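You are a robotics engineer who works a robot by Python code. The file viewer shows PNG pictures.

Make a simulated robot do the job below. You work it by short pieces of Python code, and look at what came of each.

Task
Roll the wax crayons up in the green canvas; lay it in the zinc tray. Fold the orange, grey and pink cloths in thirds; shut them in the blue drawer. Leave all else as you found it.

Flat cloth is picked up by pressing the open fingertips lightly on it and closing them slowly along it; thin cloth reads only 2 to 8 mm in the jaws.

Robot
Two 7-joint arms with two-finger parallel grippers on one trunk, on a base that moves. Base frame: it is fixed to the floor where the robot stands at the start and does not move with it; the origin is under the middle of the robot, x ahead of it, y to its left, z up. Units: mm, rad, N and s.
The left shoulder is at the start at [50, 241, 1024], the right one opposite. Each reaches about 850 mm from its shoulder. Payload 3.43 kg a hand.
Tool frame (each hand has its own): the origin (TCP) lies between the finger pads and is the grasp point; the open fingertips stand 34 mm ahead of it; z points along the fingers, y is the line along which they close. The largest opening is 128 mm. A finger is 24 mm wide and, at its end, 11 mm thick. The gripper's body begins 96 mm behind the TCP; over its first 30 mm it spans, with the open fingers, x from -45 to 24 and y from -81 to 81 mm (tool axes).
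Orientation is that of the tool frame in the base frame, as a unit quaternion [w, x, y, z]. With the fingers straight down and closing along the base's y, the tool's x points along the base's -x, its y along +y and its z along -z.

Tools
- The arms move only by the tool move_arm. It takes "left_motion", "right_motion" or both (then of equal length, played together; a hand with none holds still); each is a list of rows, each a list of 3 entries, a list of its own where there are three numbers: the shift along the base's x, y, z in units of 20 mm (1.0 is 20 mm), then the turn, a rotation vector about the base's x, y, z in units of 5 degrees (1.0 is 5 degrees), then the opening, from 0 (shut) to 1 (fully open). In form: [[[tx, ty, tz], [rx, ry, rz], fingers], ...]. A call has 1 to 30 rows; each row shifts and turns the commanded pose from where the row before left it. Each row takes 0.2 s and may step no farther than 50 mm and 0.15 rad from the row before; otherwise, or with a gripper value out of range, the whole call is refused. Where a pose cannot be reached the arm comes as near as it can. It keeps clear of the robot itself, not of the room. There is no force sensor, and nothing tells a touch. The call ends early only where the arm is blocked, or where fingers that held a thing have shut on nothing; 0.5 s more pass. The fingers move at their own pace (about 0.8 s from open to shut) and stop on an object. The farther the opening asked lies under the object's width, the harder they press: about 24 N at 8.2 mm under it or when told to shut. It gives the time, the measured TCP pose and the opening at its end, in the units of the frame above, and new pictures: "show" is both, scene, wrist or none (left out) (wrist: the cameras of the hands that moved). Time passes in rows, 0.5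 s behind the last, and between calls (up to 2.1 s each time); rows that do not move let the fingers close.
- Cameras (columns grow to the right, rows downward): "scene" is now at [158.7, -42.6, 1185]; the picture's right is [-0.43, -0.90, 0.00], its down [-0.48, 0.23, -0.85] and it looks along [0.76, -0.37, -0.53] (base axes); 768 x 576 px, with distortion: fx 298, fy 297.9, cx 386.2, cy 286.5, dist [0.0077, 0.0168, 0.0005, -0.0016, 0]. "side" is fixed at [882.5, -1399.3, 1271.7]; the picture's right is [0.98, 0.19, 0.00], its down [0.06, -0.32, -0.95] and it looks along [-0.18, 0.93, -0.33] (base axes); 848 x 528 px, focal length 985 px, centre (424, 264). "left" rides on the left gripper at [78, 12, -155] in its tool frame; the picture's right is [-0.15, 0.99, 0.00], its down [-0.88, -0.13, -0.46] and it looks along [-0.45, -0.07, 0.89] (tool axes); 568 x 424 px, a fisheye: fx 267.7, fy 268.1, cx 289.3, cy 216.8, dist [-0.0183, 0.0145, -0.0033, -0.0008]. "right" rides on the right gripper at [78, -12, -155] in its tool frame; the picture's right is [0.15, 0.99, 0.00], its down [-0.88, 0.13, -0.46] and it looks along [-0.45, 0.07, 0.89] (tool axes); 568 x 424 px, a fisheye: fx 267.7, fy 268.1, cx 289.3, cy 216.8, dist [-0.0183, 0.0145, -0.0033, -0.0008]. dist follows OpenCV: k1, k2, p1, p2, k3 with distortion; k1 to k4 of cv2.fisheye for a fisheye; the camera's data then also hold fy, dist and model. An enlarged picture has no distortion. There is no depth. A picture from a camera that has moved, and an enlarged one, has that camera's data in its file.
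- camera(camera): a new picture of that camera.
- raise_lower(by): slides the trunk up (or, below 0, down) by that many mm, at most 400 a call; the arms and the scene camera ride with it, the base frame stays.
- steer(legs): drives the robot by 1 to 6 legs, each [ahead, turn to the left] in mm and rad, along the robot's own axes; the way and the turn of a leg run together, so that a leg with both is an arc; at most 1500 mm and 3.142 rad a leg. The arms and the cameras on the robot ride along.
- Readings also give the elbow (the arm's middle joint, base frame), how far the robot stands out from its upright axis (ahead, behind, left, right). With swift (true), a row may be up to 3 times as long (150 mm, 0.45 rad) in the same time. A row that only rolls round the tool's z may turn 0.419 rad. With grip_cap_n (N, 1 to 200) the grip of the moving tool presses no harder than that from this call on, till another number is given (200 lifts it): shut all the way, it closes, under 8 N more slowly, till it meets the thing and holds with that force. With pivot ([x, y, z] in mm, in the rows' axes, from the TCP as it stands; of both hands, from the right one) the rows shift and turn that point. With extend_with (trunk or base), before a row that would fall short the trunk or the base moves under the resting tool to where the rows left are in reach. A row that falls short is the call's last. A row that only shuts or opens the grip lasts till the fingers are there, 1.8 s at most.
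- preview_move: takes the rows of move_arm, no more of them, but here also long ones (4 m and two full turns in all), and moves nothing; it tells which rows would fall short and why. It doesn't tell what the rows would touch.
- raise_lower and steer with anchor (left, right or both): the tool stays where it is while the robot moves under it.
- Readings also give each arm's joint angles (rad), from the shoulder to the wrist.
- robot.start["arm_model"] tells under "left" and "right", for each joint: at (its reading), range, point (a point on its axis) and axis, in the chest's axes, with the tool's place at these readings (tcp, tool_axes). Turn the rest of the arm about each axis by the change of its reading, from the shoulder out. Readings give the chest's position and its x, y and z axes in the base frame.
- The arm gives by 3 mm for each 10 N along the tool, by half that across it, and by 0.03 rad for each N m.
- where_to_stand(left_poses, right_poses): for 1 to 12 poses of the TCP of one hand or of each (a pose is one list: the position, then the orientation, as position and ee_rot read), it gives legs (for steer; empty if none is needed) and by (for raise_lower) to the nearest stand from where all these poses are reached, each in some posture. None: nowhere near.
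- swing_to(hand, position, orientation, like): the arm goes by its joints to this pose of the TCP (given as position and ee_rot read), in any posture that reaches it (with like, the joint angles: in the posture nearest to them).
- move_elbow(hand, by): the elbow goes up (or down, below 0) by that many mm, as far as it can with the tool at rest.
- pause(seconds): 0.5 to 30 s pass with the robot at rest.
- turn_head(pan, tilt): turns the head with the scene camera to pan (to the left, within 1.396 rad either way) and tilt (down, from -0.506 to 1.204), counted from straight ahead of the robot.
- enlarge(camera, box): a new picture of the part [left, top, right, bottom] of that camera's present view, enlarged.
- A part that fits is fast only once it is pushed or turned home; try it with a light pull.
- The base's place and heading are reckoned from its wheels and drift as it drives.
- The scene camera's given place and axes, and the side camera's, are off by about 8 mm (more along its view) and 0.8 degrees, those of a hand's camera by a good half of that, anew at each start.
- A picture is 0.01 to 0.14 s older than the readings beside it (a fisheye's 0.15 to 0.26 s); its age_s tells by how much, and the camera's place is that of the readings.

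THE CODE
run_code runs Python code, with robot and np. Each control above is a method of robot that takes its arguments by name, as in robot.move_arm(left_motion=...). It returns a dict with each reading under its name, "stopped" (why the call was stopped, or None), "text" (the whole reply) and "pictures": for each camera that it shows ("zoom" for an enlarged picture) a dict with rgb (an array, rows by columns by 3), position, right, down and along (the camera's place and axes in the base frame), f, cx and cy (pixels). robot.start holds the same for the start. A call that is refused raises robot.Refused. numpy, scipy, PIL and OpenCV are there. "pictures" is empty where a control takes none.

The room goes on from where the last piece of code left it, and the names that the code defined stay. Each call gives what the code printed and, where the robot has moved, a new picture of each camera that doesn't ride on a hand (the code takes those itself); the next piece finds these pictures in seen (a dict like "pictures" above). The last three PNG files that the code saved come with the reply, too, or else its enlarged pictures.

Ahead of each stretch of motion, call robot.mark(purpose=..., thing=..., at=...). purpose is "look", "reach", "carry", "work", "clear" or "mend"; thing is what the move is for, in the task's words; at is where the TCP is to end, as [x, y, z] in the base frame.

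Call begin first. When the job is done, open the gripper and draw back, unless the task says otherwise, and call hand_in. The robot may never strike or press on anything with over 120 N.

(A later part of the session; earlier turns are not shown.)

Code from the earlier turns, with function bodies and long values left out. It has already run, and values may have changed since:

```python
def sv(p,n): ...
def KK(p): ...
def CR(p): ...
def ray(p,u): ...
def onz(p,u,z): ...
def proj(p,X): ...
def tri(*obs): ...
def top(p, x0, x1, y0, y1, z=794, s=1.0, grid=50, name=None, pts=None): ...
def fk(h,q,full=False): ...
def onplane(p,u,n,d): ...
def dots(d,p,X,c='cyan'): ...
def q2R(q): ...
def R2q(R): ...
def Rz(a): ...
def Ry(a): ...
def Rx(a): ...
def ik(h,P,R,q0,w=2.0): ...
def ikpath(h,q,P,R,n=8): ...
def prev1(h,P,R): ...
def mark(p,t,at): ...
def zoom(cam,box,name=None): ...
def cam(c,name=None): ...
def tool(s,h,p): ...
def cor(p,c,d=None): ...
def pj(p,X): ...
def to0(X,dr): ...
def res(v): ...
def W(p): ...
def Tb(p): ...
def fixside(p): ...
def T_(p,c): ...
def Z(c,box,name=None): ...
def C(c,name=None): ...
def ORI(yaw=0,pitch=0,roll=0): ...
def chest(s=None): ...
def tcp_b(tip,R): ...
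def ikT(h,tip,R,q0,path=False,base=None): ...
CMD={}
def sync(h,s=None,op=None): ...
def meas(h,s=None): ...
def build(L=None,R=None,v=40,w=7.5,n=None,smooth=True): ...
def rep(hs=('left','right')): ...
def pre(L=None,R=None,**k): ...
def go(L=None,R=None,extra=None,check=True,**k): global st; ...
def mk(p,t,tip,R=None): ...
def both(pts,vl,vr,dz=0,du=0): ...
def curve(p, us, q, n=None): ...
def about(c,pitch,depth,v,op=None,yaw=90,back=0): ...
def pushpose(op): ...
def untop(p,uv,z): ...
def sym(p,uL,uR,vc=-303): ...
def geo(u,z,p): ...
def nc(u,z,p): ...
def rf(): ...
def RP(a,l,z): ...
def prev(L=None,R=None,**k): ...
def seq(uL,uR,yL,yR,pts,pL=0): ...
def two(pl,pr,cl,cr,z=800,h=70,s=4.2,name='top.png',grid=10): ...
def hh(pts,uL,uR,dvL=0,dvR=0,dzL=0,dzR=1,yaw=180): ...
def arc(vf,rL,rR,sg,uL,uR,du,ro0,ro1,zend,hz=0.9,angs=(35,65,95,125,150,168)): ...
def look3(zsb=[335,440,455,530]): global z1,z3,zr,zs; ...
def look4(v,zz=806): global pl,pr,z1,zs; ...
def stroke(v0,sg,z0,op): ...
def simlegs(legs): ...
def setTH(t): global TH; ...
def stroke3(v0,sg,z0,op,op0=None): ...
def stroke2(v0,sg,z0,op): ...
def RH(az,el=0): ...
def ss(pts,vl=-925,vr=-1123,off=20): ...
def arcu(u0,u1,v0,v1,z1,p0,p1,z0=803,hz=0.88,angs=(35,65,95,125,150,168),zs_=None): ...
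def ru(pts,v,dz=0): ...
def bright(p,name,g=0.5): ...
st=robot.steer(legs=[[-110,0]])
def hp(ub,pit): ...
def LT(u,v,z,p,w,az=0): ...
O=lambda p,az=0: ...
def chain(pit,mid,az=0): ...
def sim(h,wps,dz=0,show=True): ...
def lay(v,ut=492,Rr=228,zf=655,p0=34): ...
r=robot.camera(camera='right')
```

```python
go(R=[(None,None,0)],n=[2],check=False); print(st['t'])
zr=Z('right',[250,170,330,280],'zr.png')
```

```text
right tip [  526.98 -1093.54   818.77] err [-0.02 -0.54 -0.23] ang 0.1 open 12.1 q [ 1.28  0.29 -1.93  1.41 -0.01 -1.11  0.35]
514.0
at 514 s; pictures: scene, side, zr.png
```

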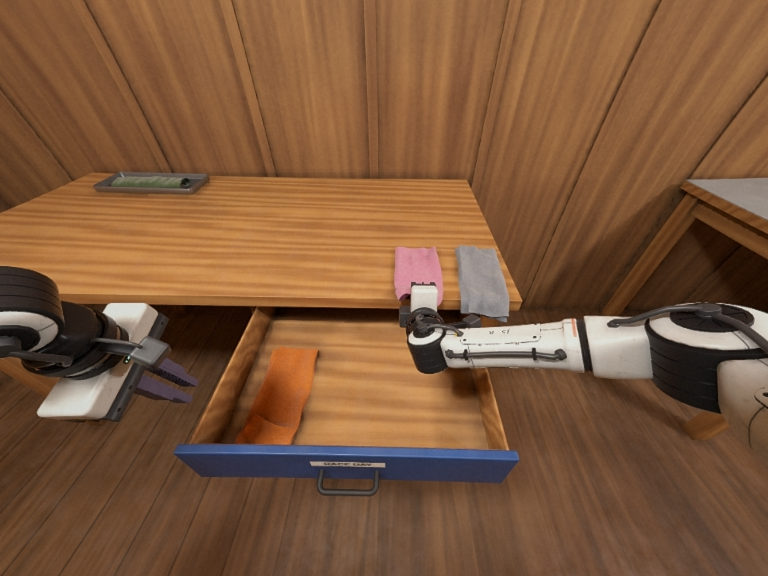

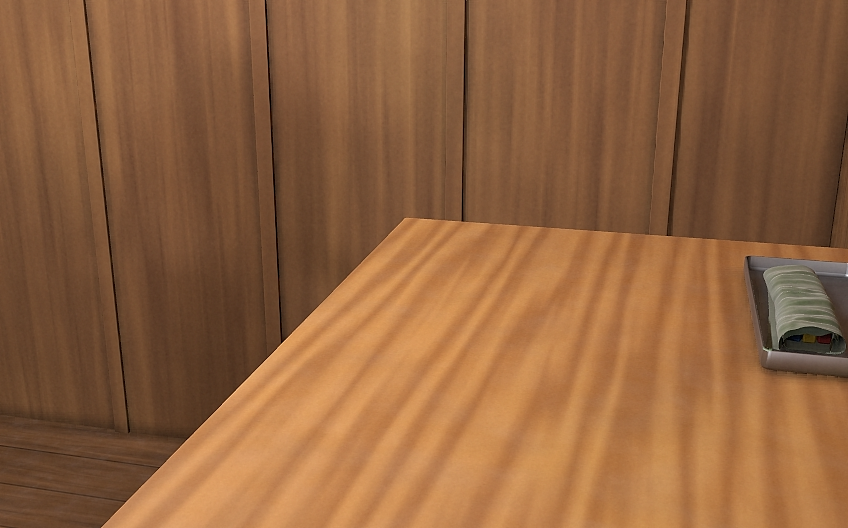

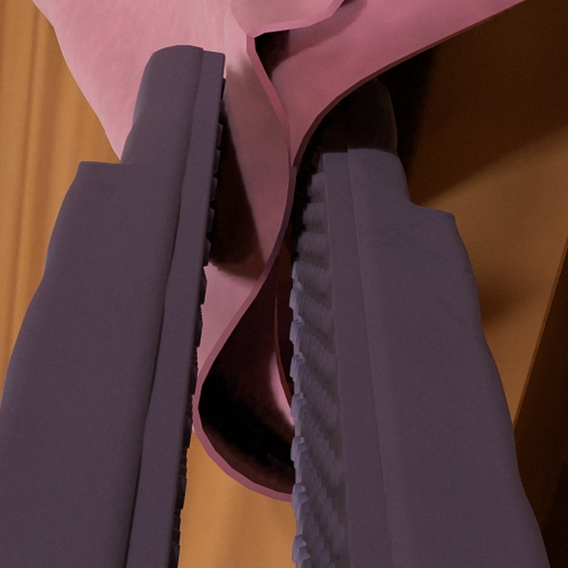

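```python
mk('mend','pink cloth',[527,-1093,819],O(68))
st=robot.move_arm(right_motion=[[[0,0,0],[0,0,0],20/128]]); print(st['t'],st['right_opening'])
zr=Z('right',[250,170,330,280],'zr0.png')
st=robot.move_arm(right_motion=[[[0,0,0],[0,0,0],0.0],[[0,0,0],[0,0,0],0.0]]); print(st['t'],st['right_opening'],st['stopped'])
zr=Z('right',[250,170,330,280],'zr.png')
```

```text
514.8 19.7
515.6 10.2 None
at 516 s; pictures: scene, side, zr0.png, zr.png
```

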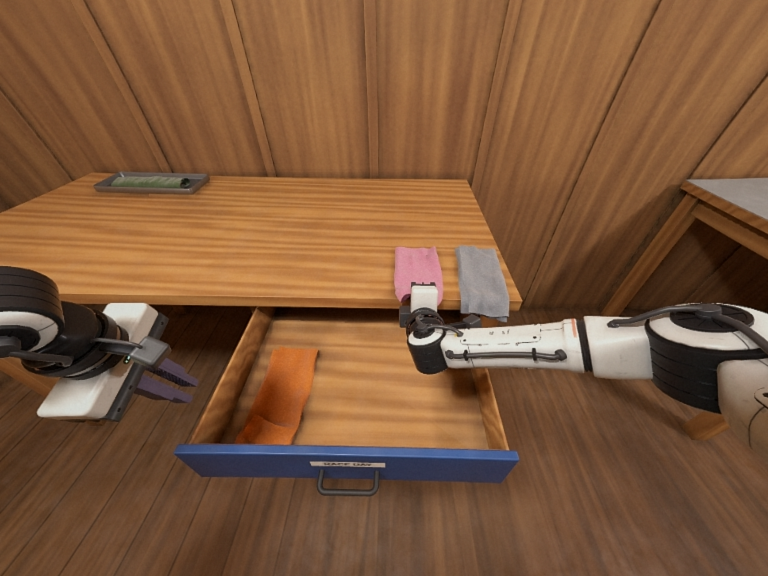

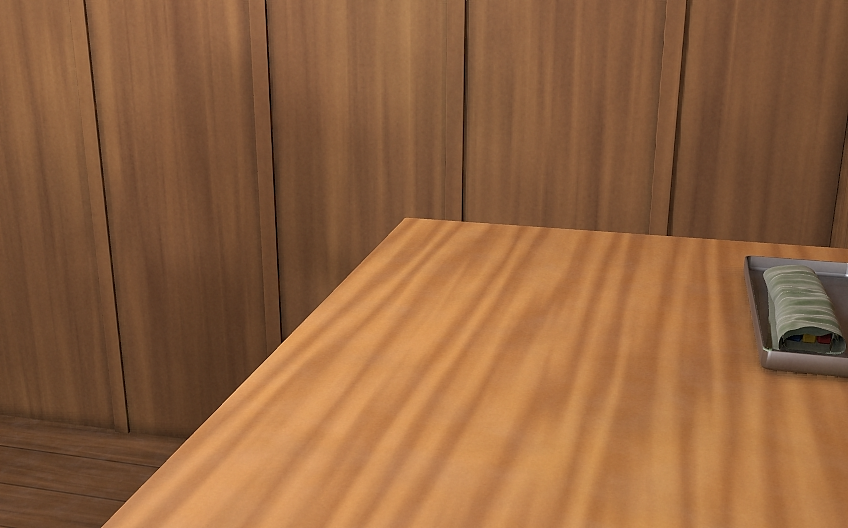

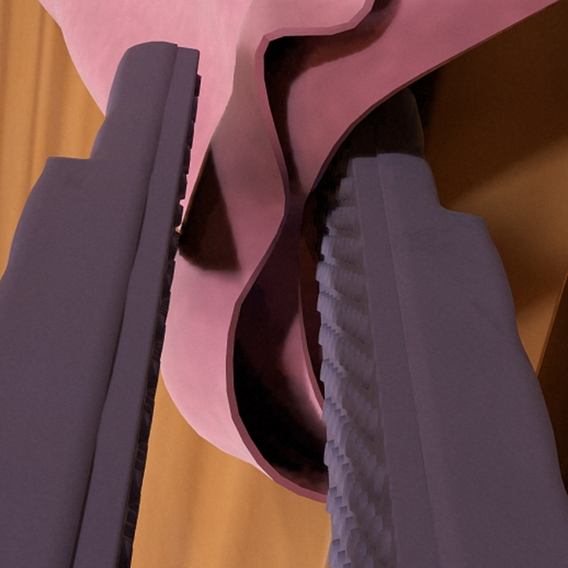

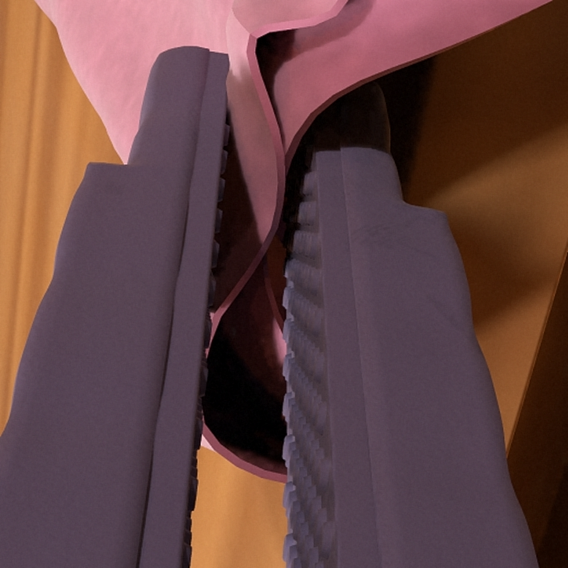

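```python
mk('carry','pink cloth',[285,-965,685],O(24))
go(R=[([512,-1093,885],O(56),0)],n=[4])
if st['right_opening']>1.5:
    go(R=[([492,-1090,975],O(44),0),([478,-1060,1025],O(36),0),([474,-965,985],O(34),0)],n=[4,3,5])
pr=C('right','r.png'); pl=C('left','l.png'); zs=Z('scene',[270,180,470,400],'zs.png')
```

```text
4 rows: every row is in reach
right tip [  512.03 -1093.1    885.04] err [ 0.03 -0.1   0.04] ang 0.3 open 10.4 q [ 1.49  0.36 -1.84  1.59  0.44 -1.14  0.07]
12 rows: every row is in reach
right tip [ 473.86 -965.22  985.26] err [-0.14 -0.22  0.26] ang 0.2 open 10.4 q [ 1.73 -0.04 -1.62  1.13  1.18 -1.36 -0.35]
at 521 s; pictures: scene, side, r.png, l.png, zs.png
```

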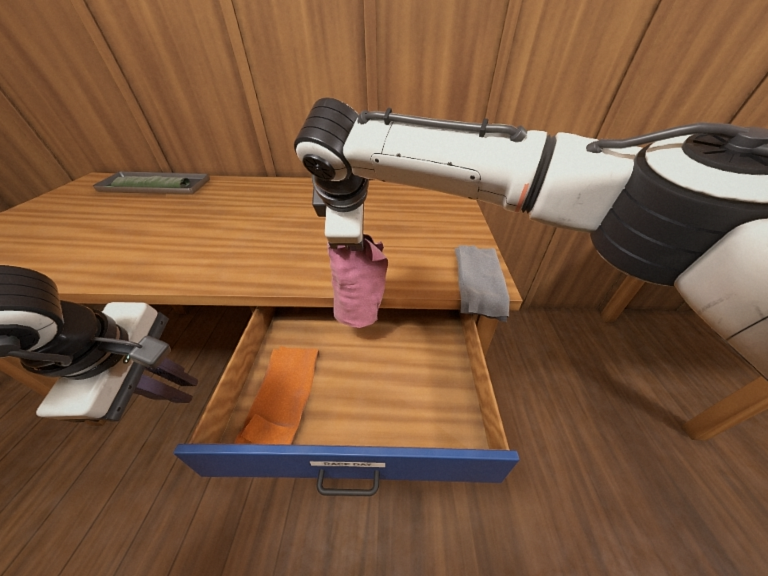

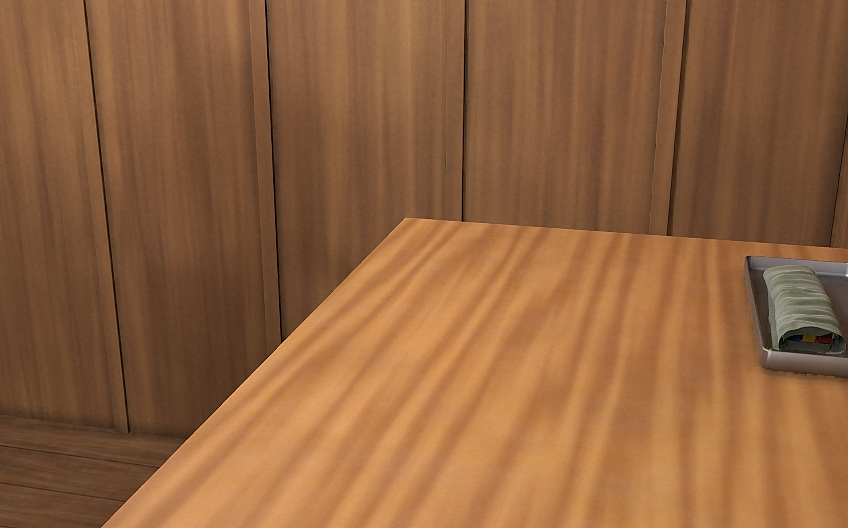

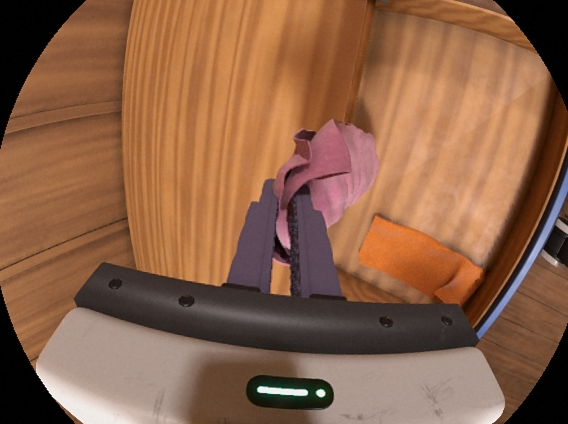

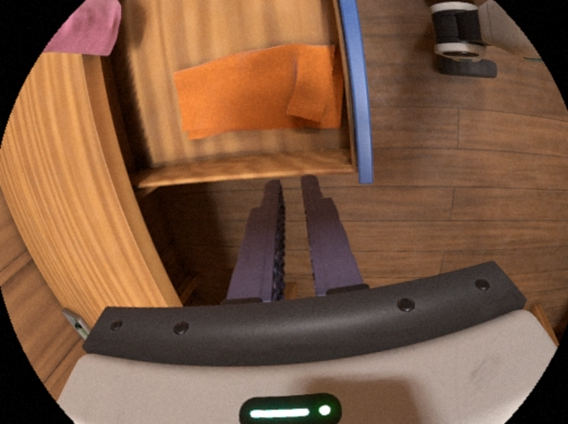

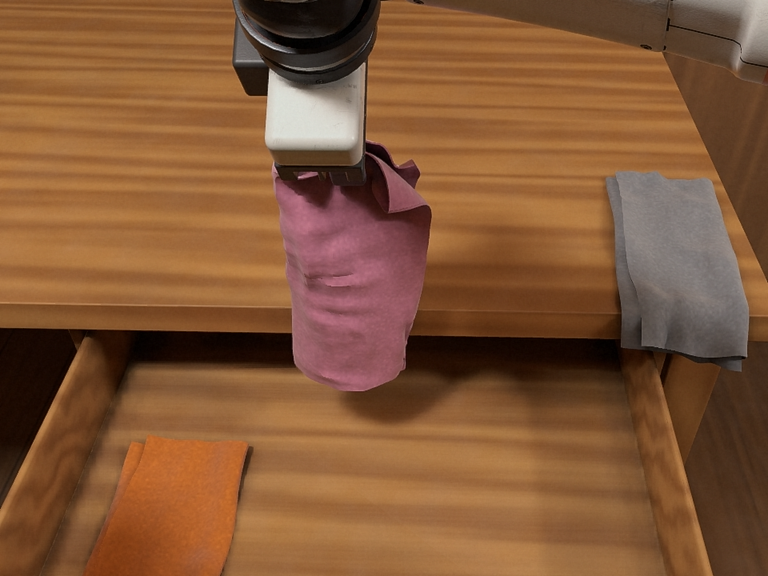

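```python
def lay2(v,uh=484,Rr=222,zf=655,p0=34,uf=262):
    ut=uh-4
    w=[([uh+2,v,930],O(p0),0),([uh-1,v,890],O(p0+2),0)]
    for a,p in ((78,38),(62,42),(46,40),(31,32),(17,24)):
        w.append(([ut-Rr*np.cos(np.radians(a)),v,zf+Rr*np.sin(np.radians(a))],O(p),0))
    w.append(([uf,v,682],O(19),0)); return w
go(R=lay2(-968),n=[2,2,2,2,2,2,2,3])
pr=C('right','r.png'); zs=Z('scene',[235,325,440,470],'zs.png'); zr=Z('right',[90,50,420,300],'zr.png')
```

```text
17 rows: every row is in reach
right tip [ 262.99 -968.38  682.51] err [ 0.99 -0.38  0.51] ang 0.2 open 10.2 q [ 1.25  0.   -1.93  1.51  0.9  -1.25  0.18]
at 527 s; pictures: scene, side, r.png, zs.png, zr.png
```

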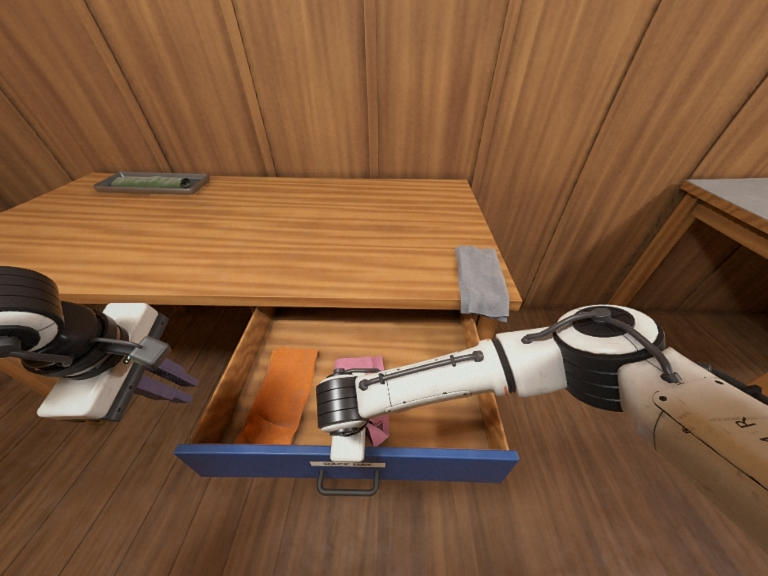

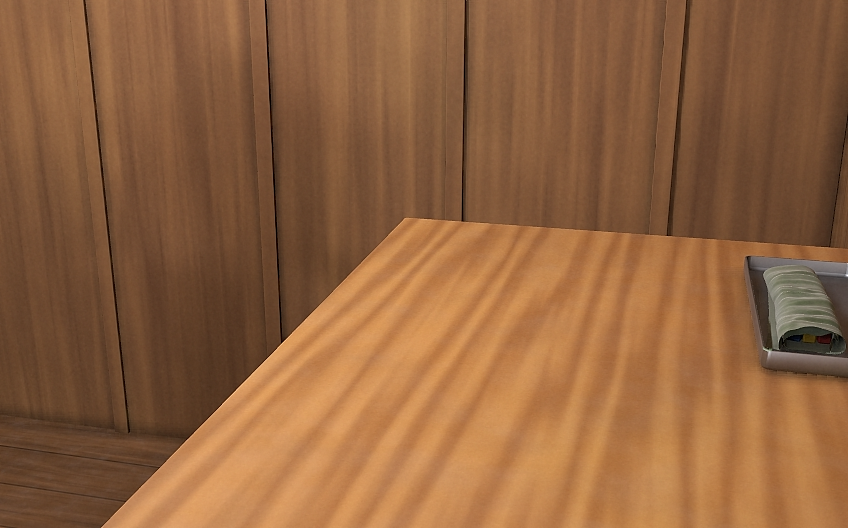

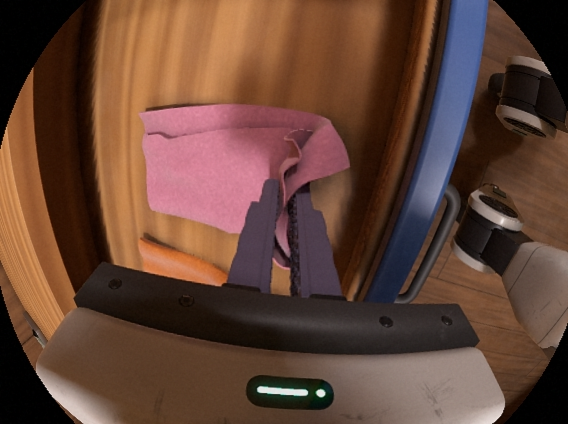

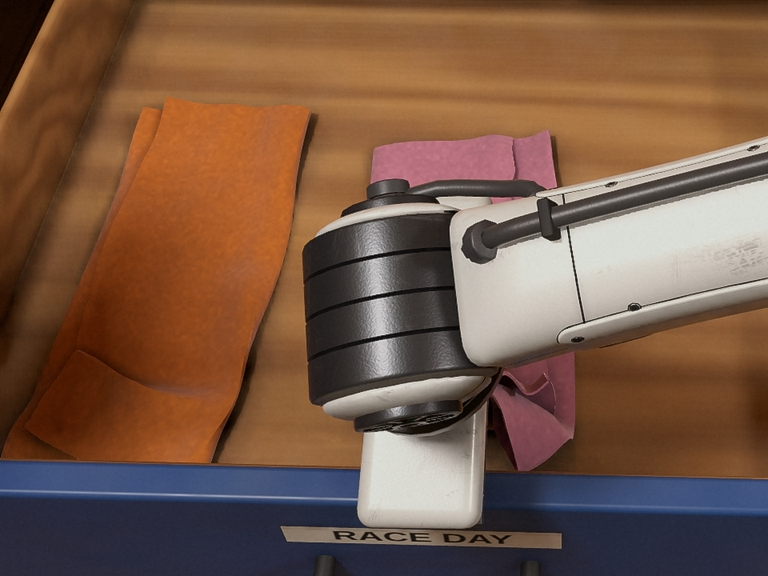

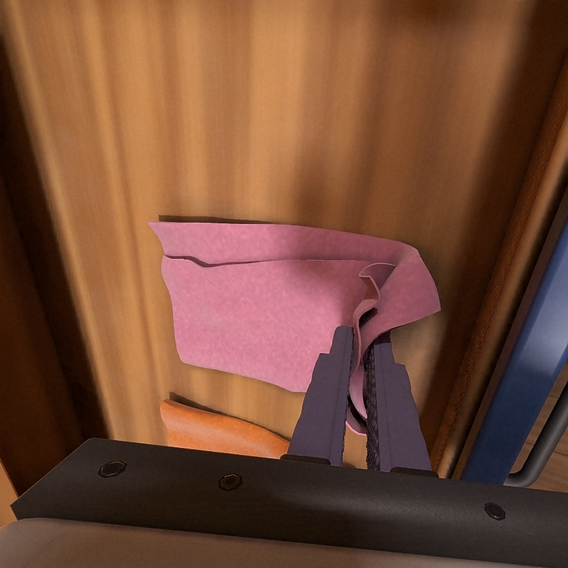

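```python
print(onz(zs,[(374,147),(548,131),(574,437)],660).round(0).tolist(), onz(zr,[(149,223),(180,360),(440,308)],660).round(0).tolist())
mk('clear','pink cloth',[262,-985,810],O(20))
go(R=[([261,-968,684],O(19),22),([257,-968,700],O(18),24),([248,-968,745],O(17),26),([262,-985,810],O(20),40)],n=[2,2,2,2])
pr=C('right','r.png'); zs=Z('scene',[235,325,440,470],'zs.png'); zg=Z('scene',[440,235,540,340],'zg.png')
```

```text
[[430.0, -893.0, 660.0], [446.0, -1010.0, 660.0], [244.0, -1030.0, 660.0]] [[453.0, -1011.0, 660.0], [439.0, -898.0, 660.0], [224.0, -998.0, 660.0]]
8 rows: every row is in reach
right tip [ 262.41 -985.37  809.92] err [ 0.41 -0.37 -0.08] ang 0.3 open 40.1 q [ 1.49  0.1  -1.78  1.79  1.09 -1.44  0.2 ]
at 529 s; pictures: scene, side, r.png, zs.png, zg.png
```

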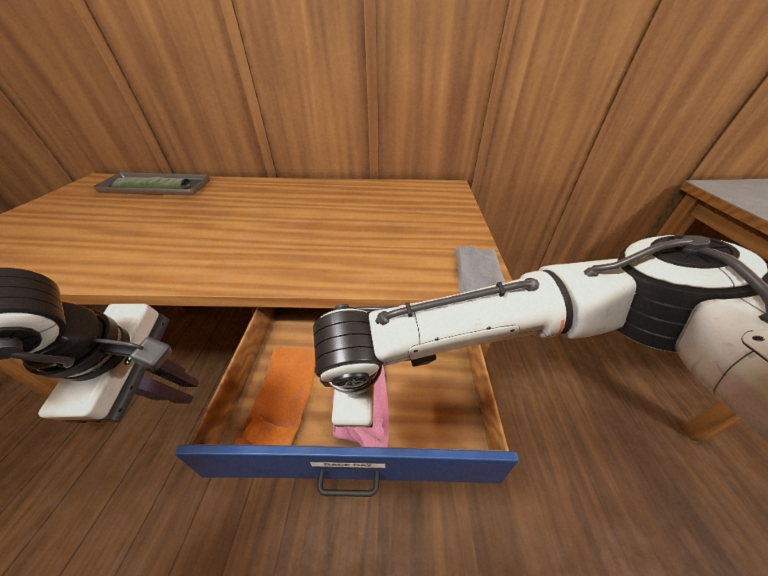

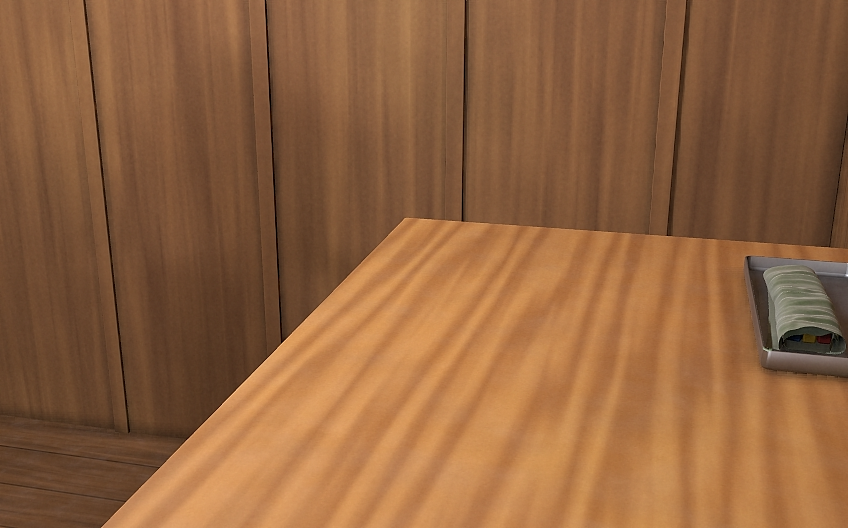

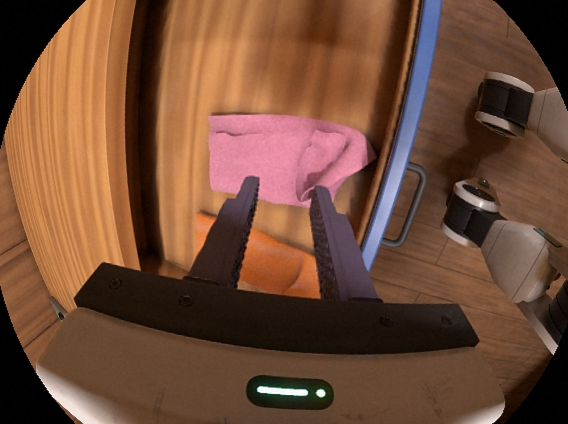

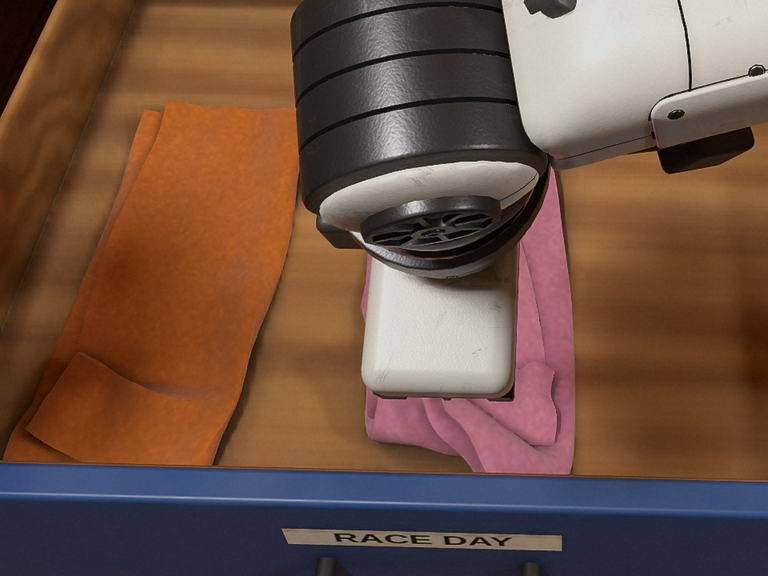

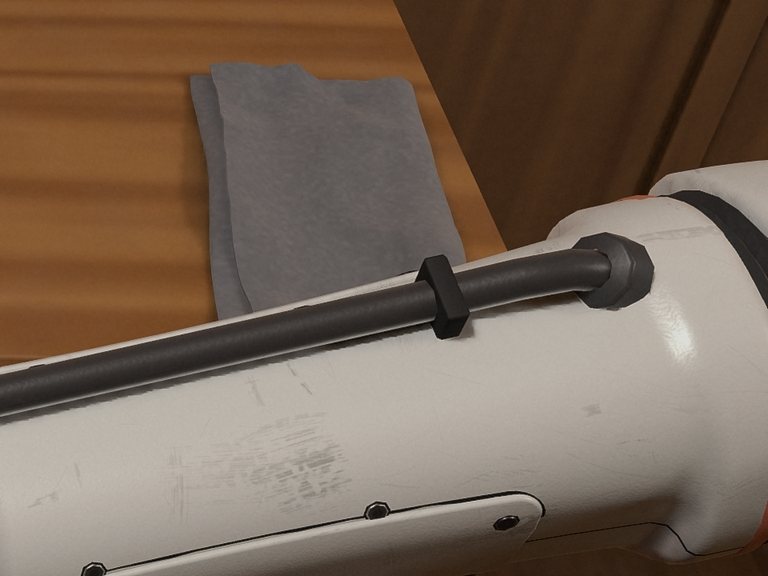

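```python
zr=Z('right',[265,100,395,230],'zr.png'); zl=Z('left',[190,0,360,70],'zl.png')
zr1=Z('right',[190,80,400,290])
top(zr1,170,480,-1070,-860,z=662,s=2.6,grid=20,name='top.png');
```

```text
at 529 s; pictures: zr.png, zl.png, top.png
```

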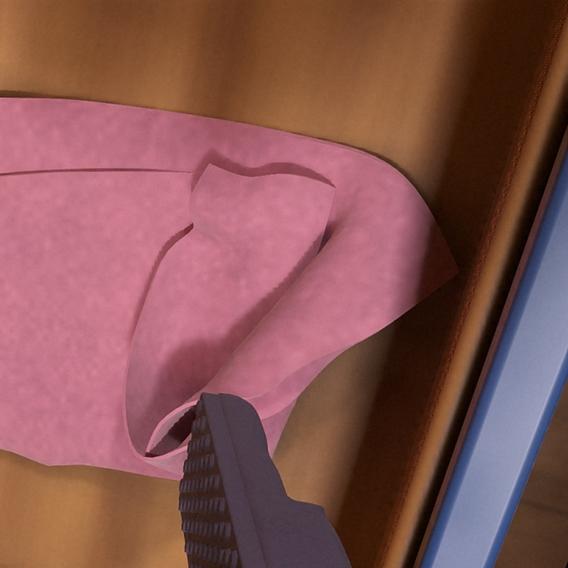

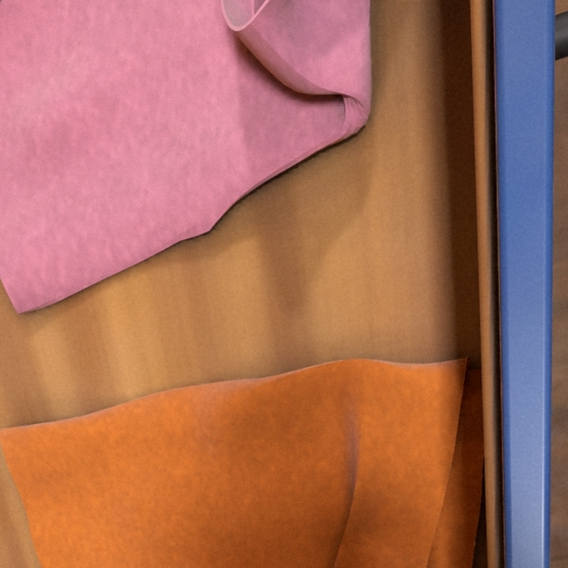

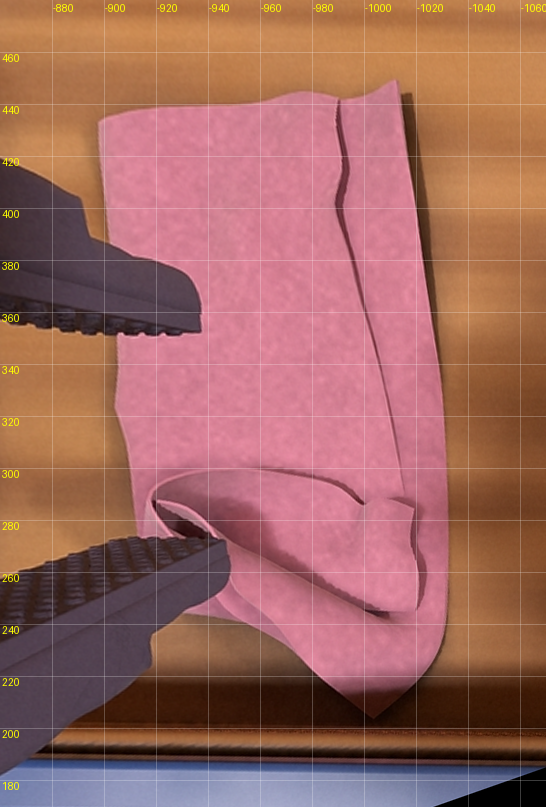

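```python
print('corner top flap',tri((zr,[(145,456)]),(zl,[(240,31)])))
print('far-left corner',tri((zr1,proj(zr1,[[434,-898,662]])),(zl,[(21,313)])))
zs=Z('scene',[320,405,400,455],'zs.png')
pl=C('left','l.png'); zl2=Z('left',[230,0,330,40],'zl.png')
```

```text
corner top flap (array([ 280.2 , -933.  ,  695.53]), array([0.69, 0.69]))
far-left corner (array([ 439.34, -892.05,  648.53]), array([3.27, 3.27]))
at 529 s; pictures: zs.png, l.png, zl.png
```

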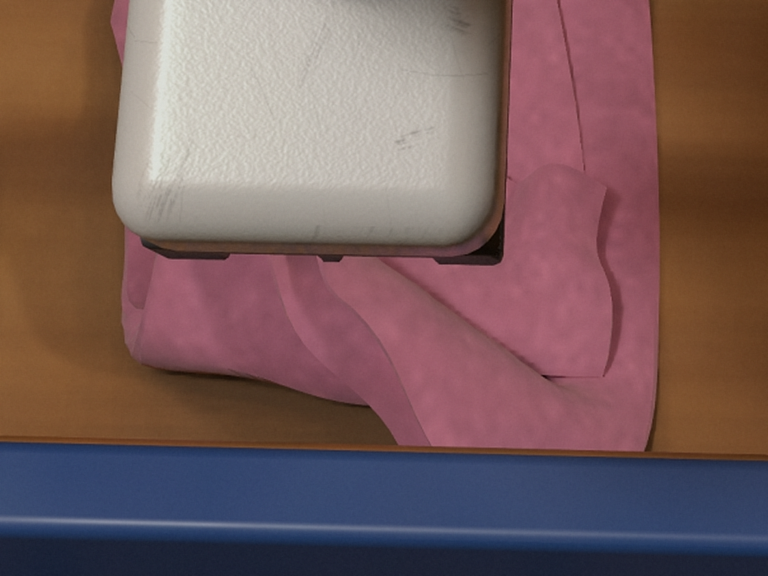

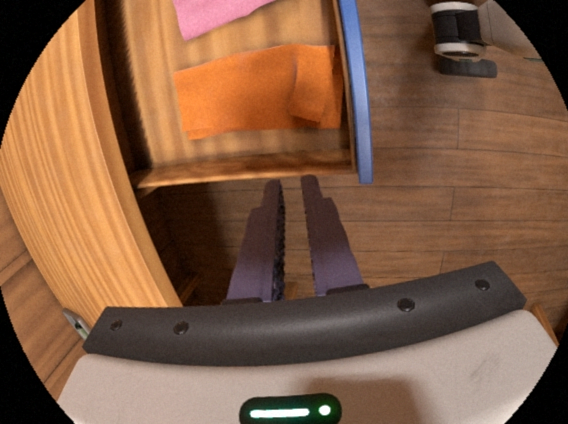

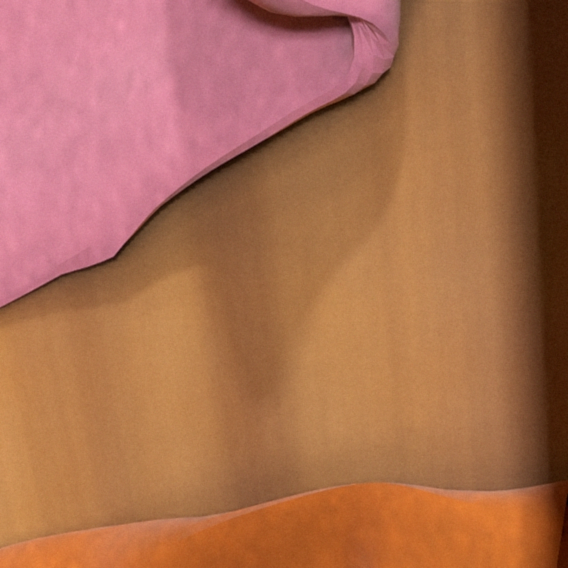

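```python
Y=ORI(180)
print(prev(R=[([314,-968,705],Y),([302,-968,660],Y),([257,-968,679],Y),([216,-968,664],Y),([216,-968,800],Y),([340,-1170,850],O(35)),LT(466,-1262,752,62,90)[:2]]))
print(prev(R=[([314,-968,705],ORI(0)),([302,-968,660],ORI(0)),([257,-968,679],ORI(0)),([216,-968,664],ORI(0)),([216,-968,800],ORI(0)),([340,-1170,850],O(35)),LT(466,-1262,752,62,90)[:2]]))
sim('right',[([314,-968,705],Y),([216,-968,664],Y)]);
prA=C('right'); zrA=Z('right',[190,80,400,290])
```

```text
every row is in reach
every row is in reach
   [ 314 -968  705] [ 1.33 -0.1  -1.84  1.    1.49 -1.24 -1.99] 0.0 elbow [  180. -1218.  1074.]
   [ 216 -968  664] [ 1.28 -0.03 -1.94  1.37  1.34 -1.17 -1.64] 0.0 elbow [  177. -1240.  1056.]
at 529 s; pictures: scene, side, 1116_zoom.png
```

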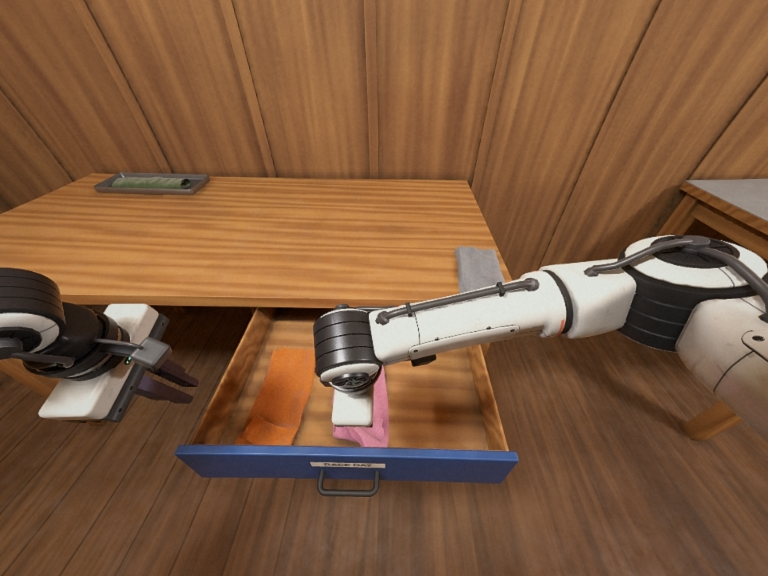

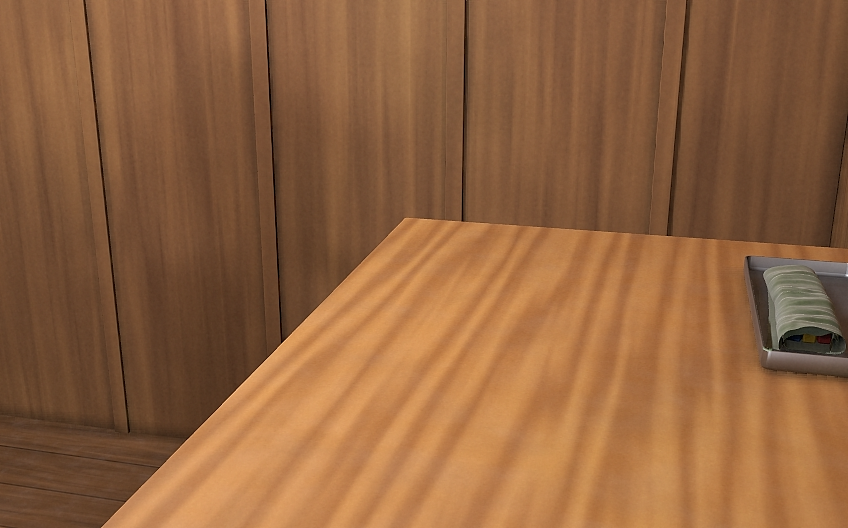

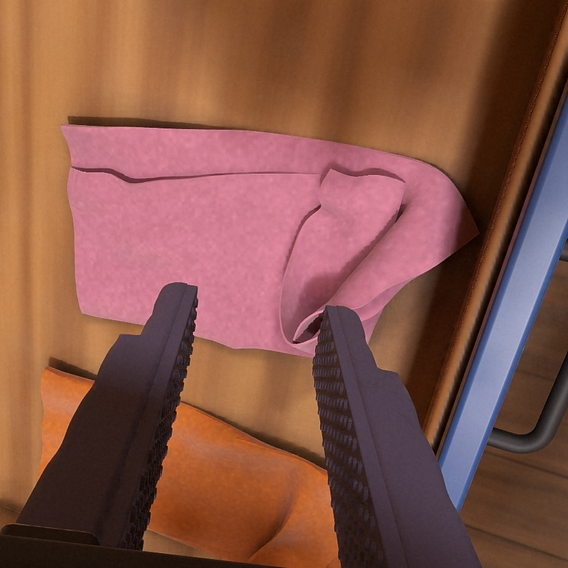

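```python
mk('mend','pink cloth',[216,-968,664],Y)
go(R=[([322,-968,700],Y,40)],n=[7],w=14) if False else go(R=[([322,-968,700],Y,40)],n=[12])
pr=C('right','r.png'); zr=Z('right',[190,40,400,250],'zr.png')
```

```text
13 rows: every row is in reach
right tip [ 322.27 -968.83  700.  ] err [ 0.27 -0.83  0.  ] ang 0.6 open 40.1 q [ 1.32 -0.12 -1.84  0.92  1.52 -1.24 -2.05]
at 532 s; pictures: scene, side, r.png, zr.png
```

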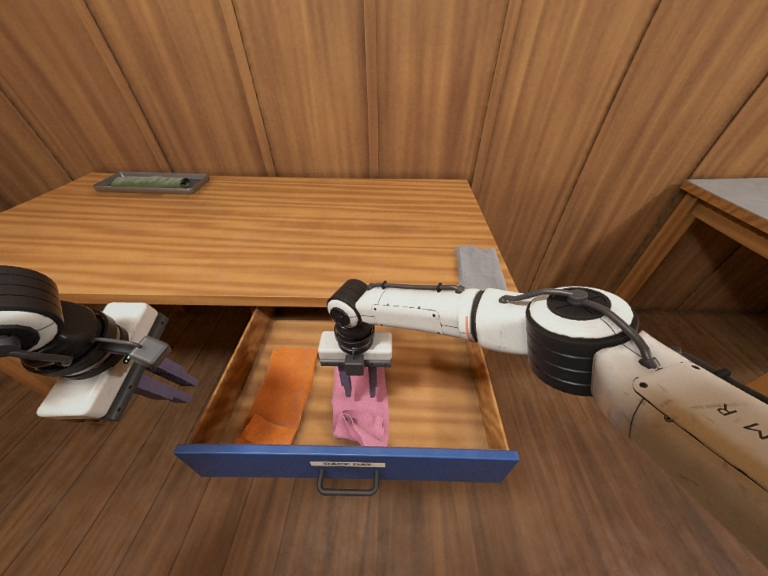

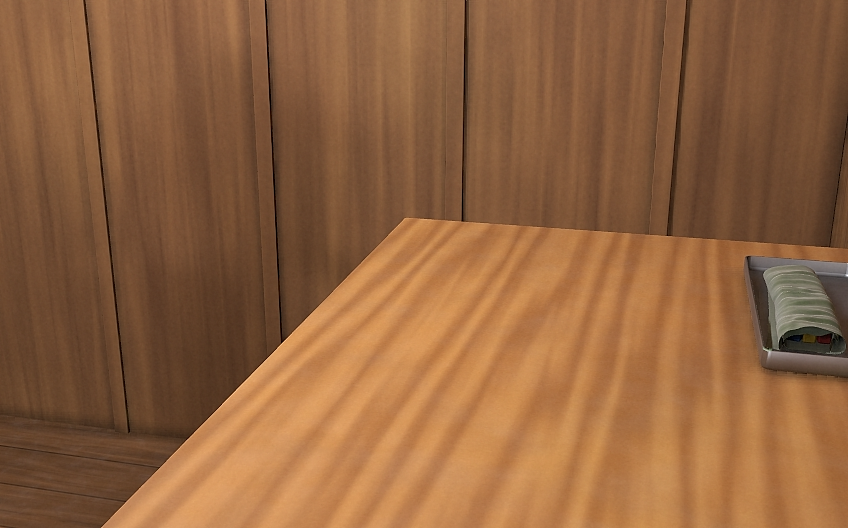

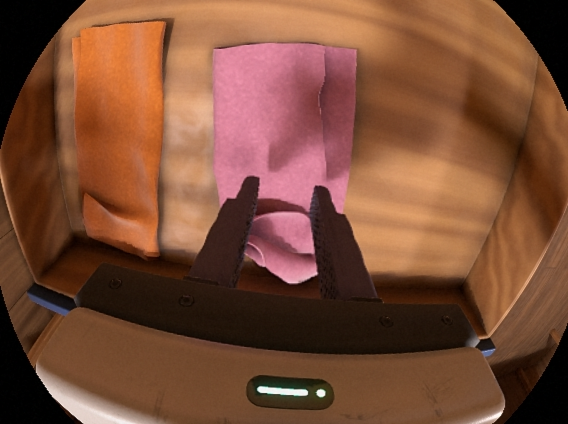

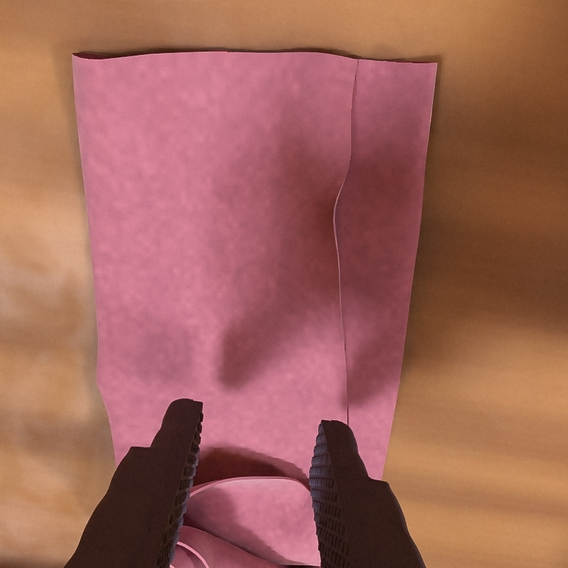

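```python
zs=Z('scene',[320,385,405,455],'zs.png')
print('far L',*tri((zrA,[(80,312)]),(zr,[(72,56)])),'far R',*tri((zrA,[(61,126)]),(zr,[(438,63)])),'kink',*tri((zrA,[(232,348)]),(zr,[(97,385)])),'flapend',*tri((zrA,[(72,168)]),(zr,[(357,61)])))
for z in (664,672,680,688):
    print(z,'A',onz(zrA,[(280,300),(290,250),(305,217),(320,205),(330,170)],z).round(0)[:,:2].tolist(),'B',onz(zr,[(195,487),(245,478),(300,481)],z).round(0)[:,:2].tolist())
print('wall base',onz(pr,[(200,266),(400,280),(130,252)],651).round(0).tolist())
```

```text
far L [ 430.69 -896.87  666.86] [3.31 3.31] far R [  447.19 -1009.98   661.79] [2.42 2.42] kink [ 323.75 -903.36  664.39] [1.53 1.53] flapend [ 445.33 -985.34  653.76] [2.72 2.72]
664 A [[299.0, -943.0], [298.0, -973.0], [293.0, -992.0], [286.0, -1000.0], [284.0, -1019.0]] B [[283.0, -945.0], [290.0, -966.0], [292.0, -990.0]]
672 A [[297.0, -946.0], [296.0, -975.0], [291.0, -994.0], [284.0, -1002.0], [282.0, -1020.0]] B [[287.0, -946.0], [294.0, -966.0], [296.0, -989.0]]
680 A [[294.0, -949.0], [294.0, -977.0], [289.0, -996.0], [282.0, -1003.0], [280.0, -1021.0]] B [[291.0, -946.0], [298.0, -966.0], [300.0, -988.0]]
688 A [[292.0, -952.0], [291.0, -980.0], [287.0, -998.0], [280.0, -1005.0], [278.0, -1022.0]] B [[296.0, -947.0], [302.0, -965.0], [304.0, -987.0]]
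wall base [[201.0, -884.0, 651.0], [213.0, -1127.0, 651.0], [202.0, -788.0, 651.0]]
at 532 s; pictures: zs.png
```

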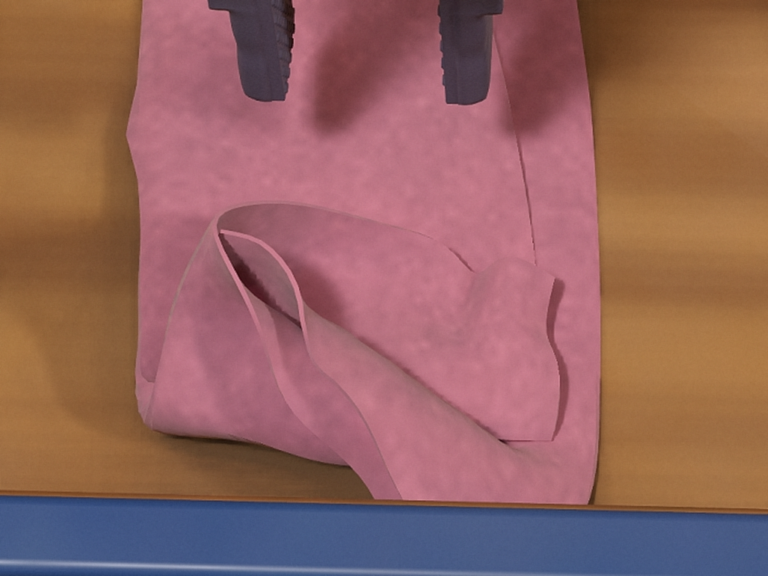

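```python
go(R=[([314,-965,662],Y,30)],n=[3])
e=meas('right')[0]-CMD['right'][0]
if e[2]<1.5:
    go(R=[([300,-965,662],Y,30),([285,-965,667],Y,30),([268,-965,675],Y,30),([250,-965,677],Y,30),([235,-965,672],Y,30),([223,-965,665],Y,30)],n=[1,1,1,1,1,2])
    zsA=Z('scene',[320,385,405,455],'zs0.png'); C('right','r0.png')
    go(R=[([226,-965,725],Y,36)],n=[3])
pr=C('right','r.png')
```

```text
3 rows: every row is in reach
right tip [ 314.42 -965.65  662.3 ] err [ 0.42 -0.65  0.3 ] ang 0.3 open 30.3 q [ 1.24 -0.15 -1.86  0.85  1.47 -1.18 -2.06]
7 rows: every row is in reach
right tip [ 223.46 -965.28  666.  ] err [ 0.46 -0.28  1.  ] ang 0.2 open 30.3 q [ 1.29 -0.04 -1.95  1.33  1.37 -1.16 -1.66]
3 rows: every row is in reach
right tip [ 226.79 -965.56  725.4 ] err [ 0.79 -0.56  0.4 ] ang 0.2 open 34.2 q [ 1.41 -0.01 -1.9   1.44  1.45 -1.24 -1.64]
at 536 s; pictures: scene, side, zs0.png, r0.png, r.png
```

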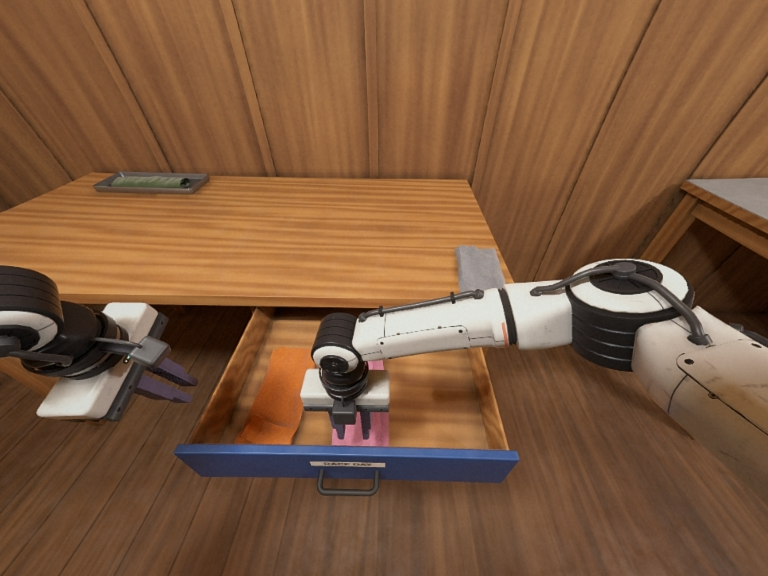

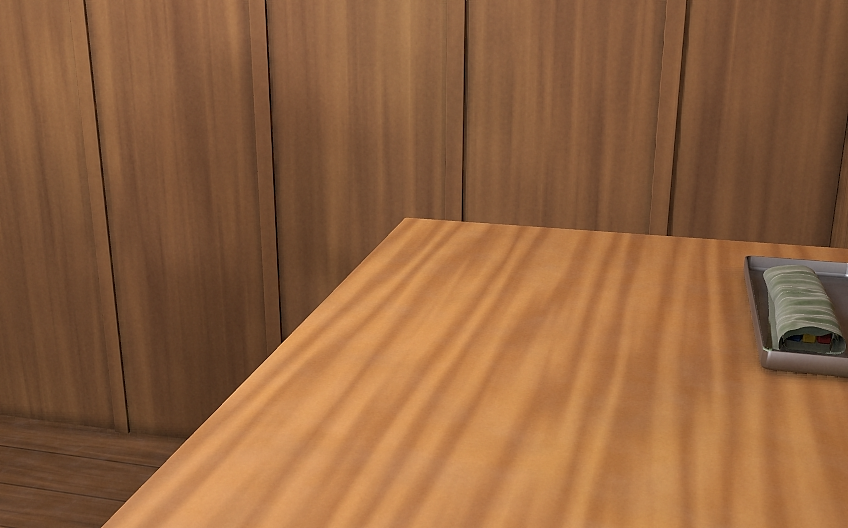

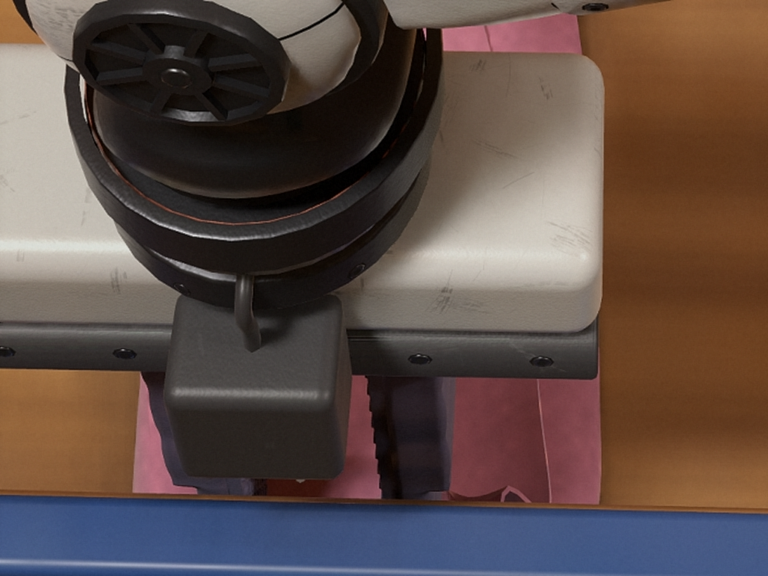

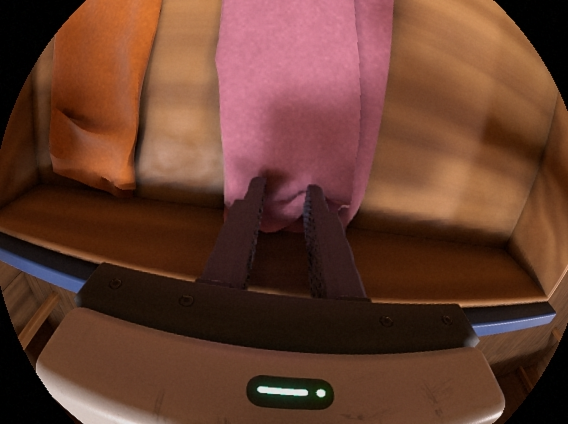

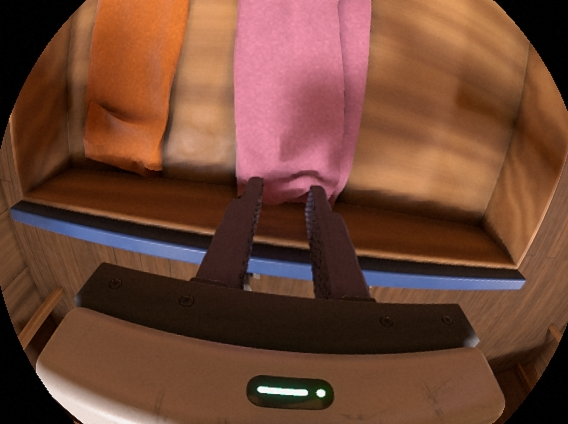

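```python
zr=Z('right',[220,110,370,240]); bright(zr,'zr.png',0.7); zro=Z('right',[65,70,195,200]); bright(zro,'zro.png',0.7)
zl=Z('left',[250,0,370,140]); bright(zl,'zl.png',0.7)
```

```text
at 536 s; pictures: zr.png, zro.png, zl.png
```

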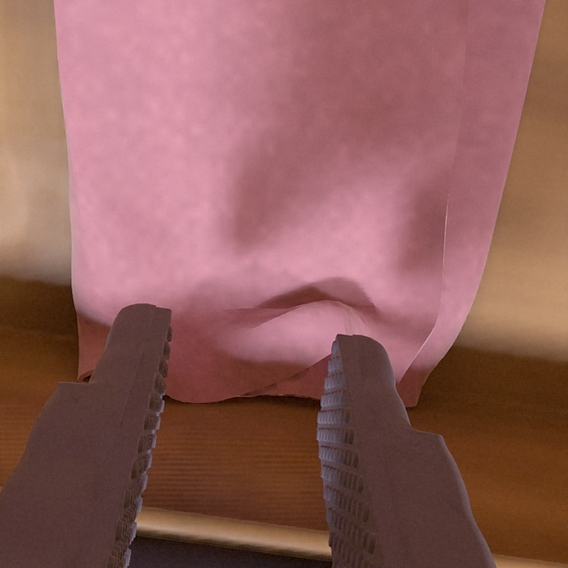

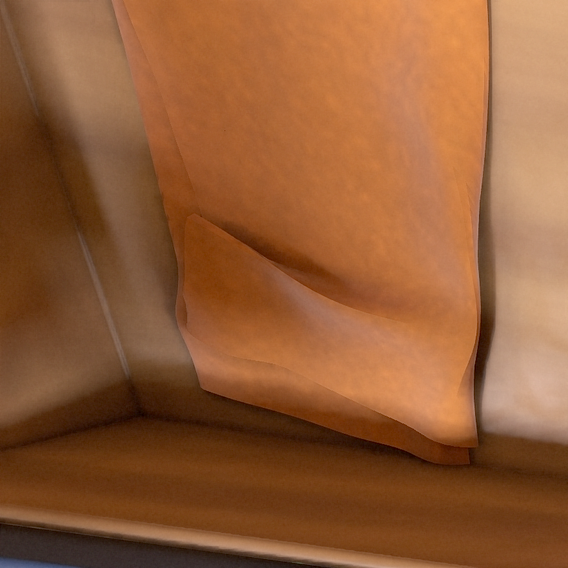

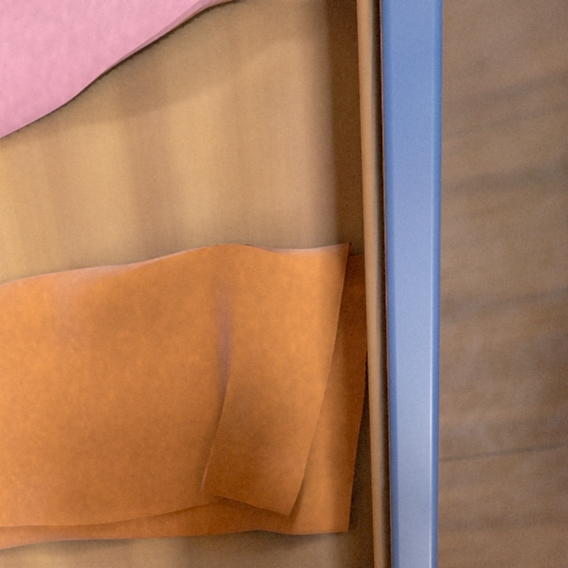

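```python
mk('reach','grey cloth',*LT(515,-1266,805,62,6)[:2])
go(R=[([255,-1010,805],ORI(150,5),50),([350,-1180,840],ORI(105,32),80),LT(458,-1266,749,62,90)],n=[5,7,6])
pr=C('right','r.png'); zr=Z('right',[150,70,410,330],'zr.png'); zs=Z('scene',[235,325,440,470],'zs.png')
```

```text
18 rows: every row is in reach
right tip [  479.44 -1266.54   788.4 ] err [ 0.32 -0.54 -0.33] ang 0.4 open 90.3 q [ 1.19  0.82 -1.84  1.71 -0.13 -0.89  0.27]
at 540 s; pictures: scene, side, r.png, zr.png, zs.png
```

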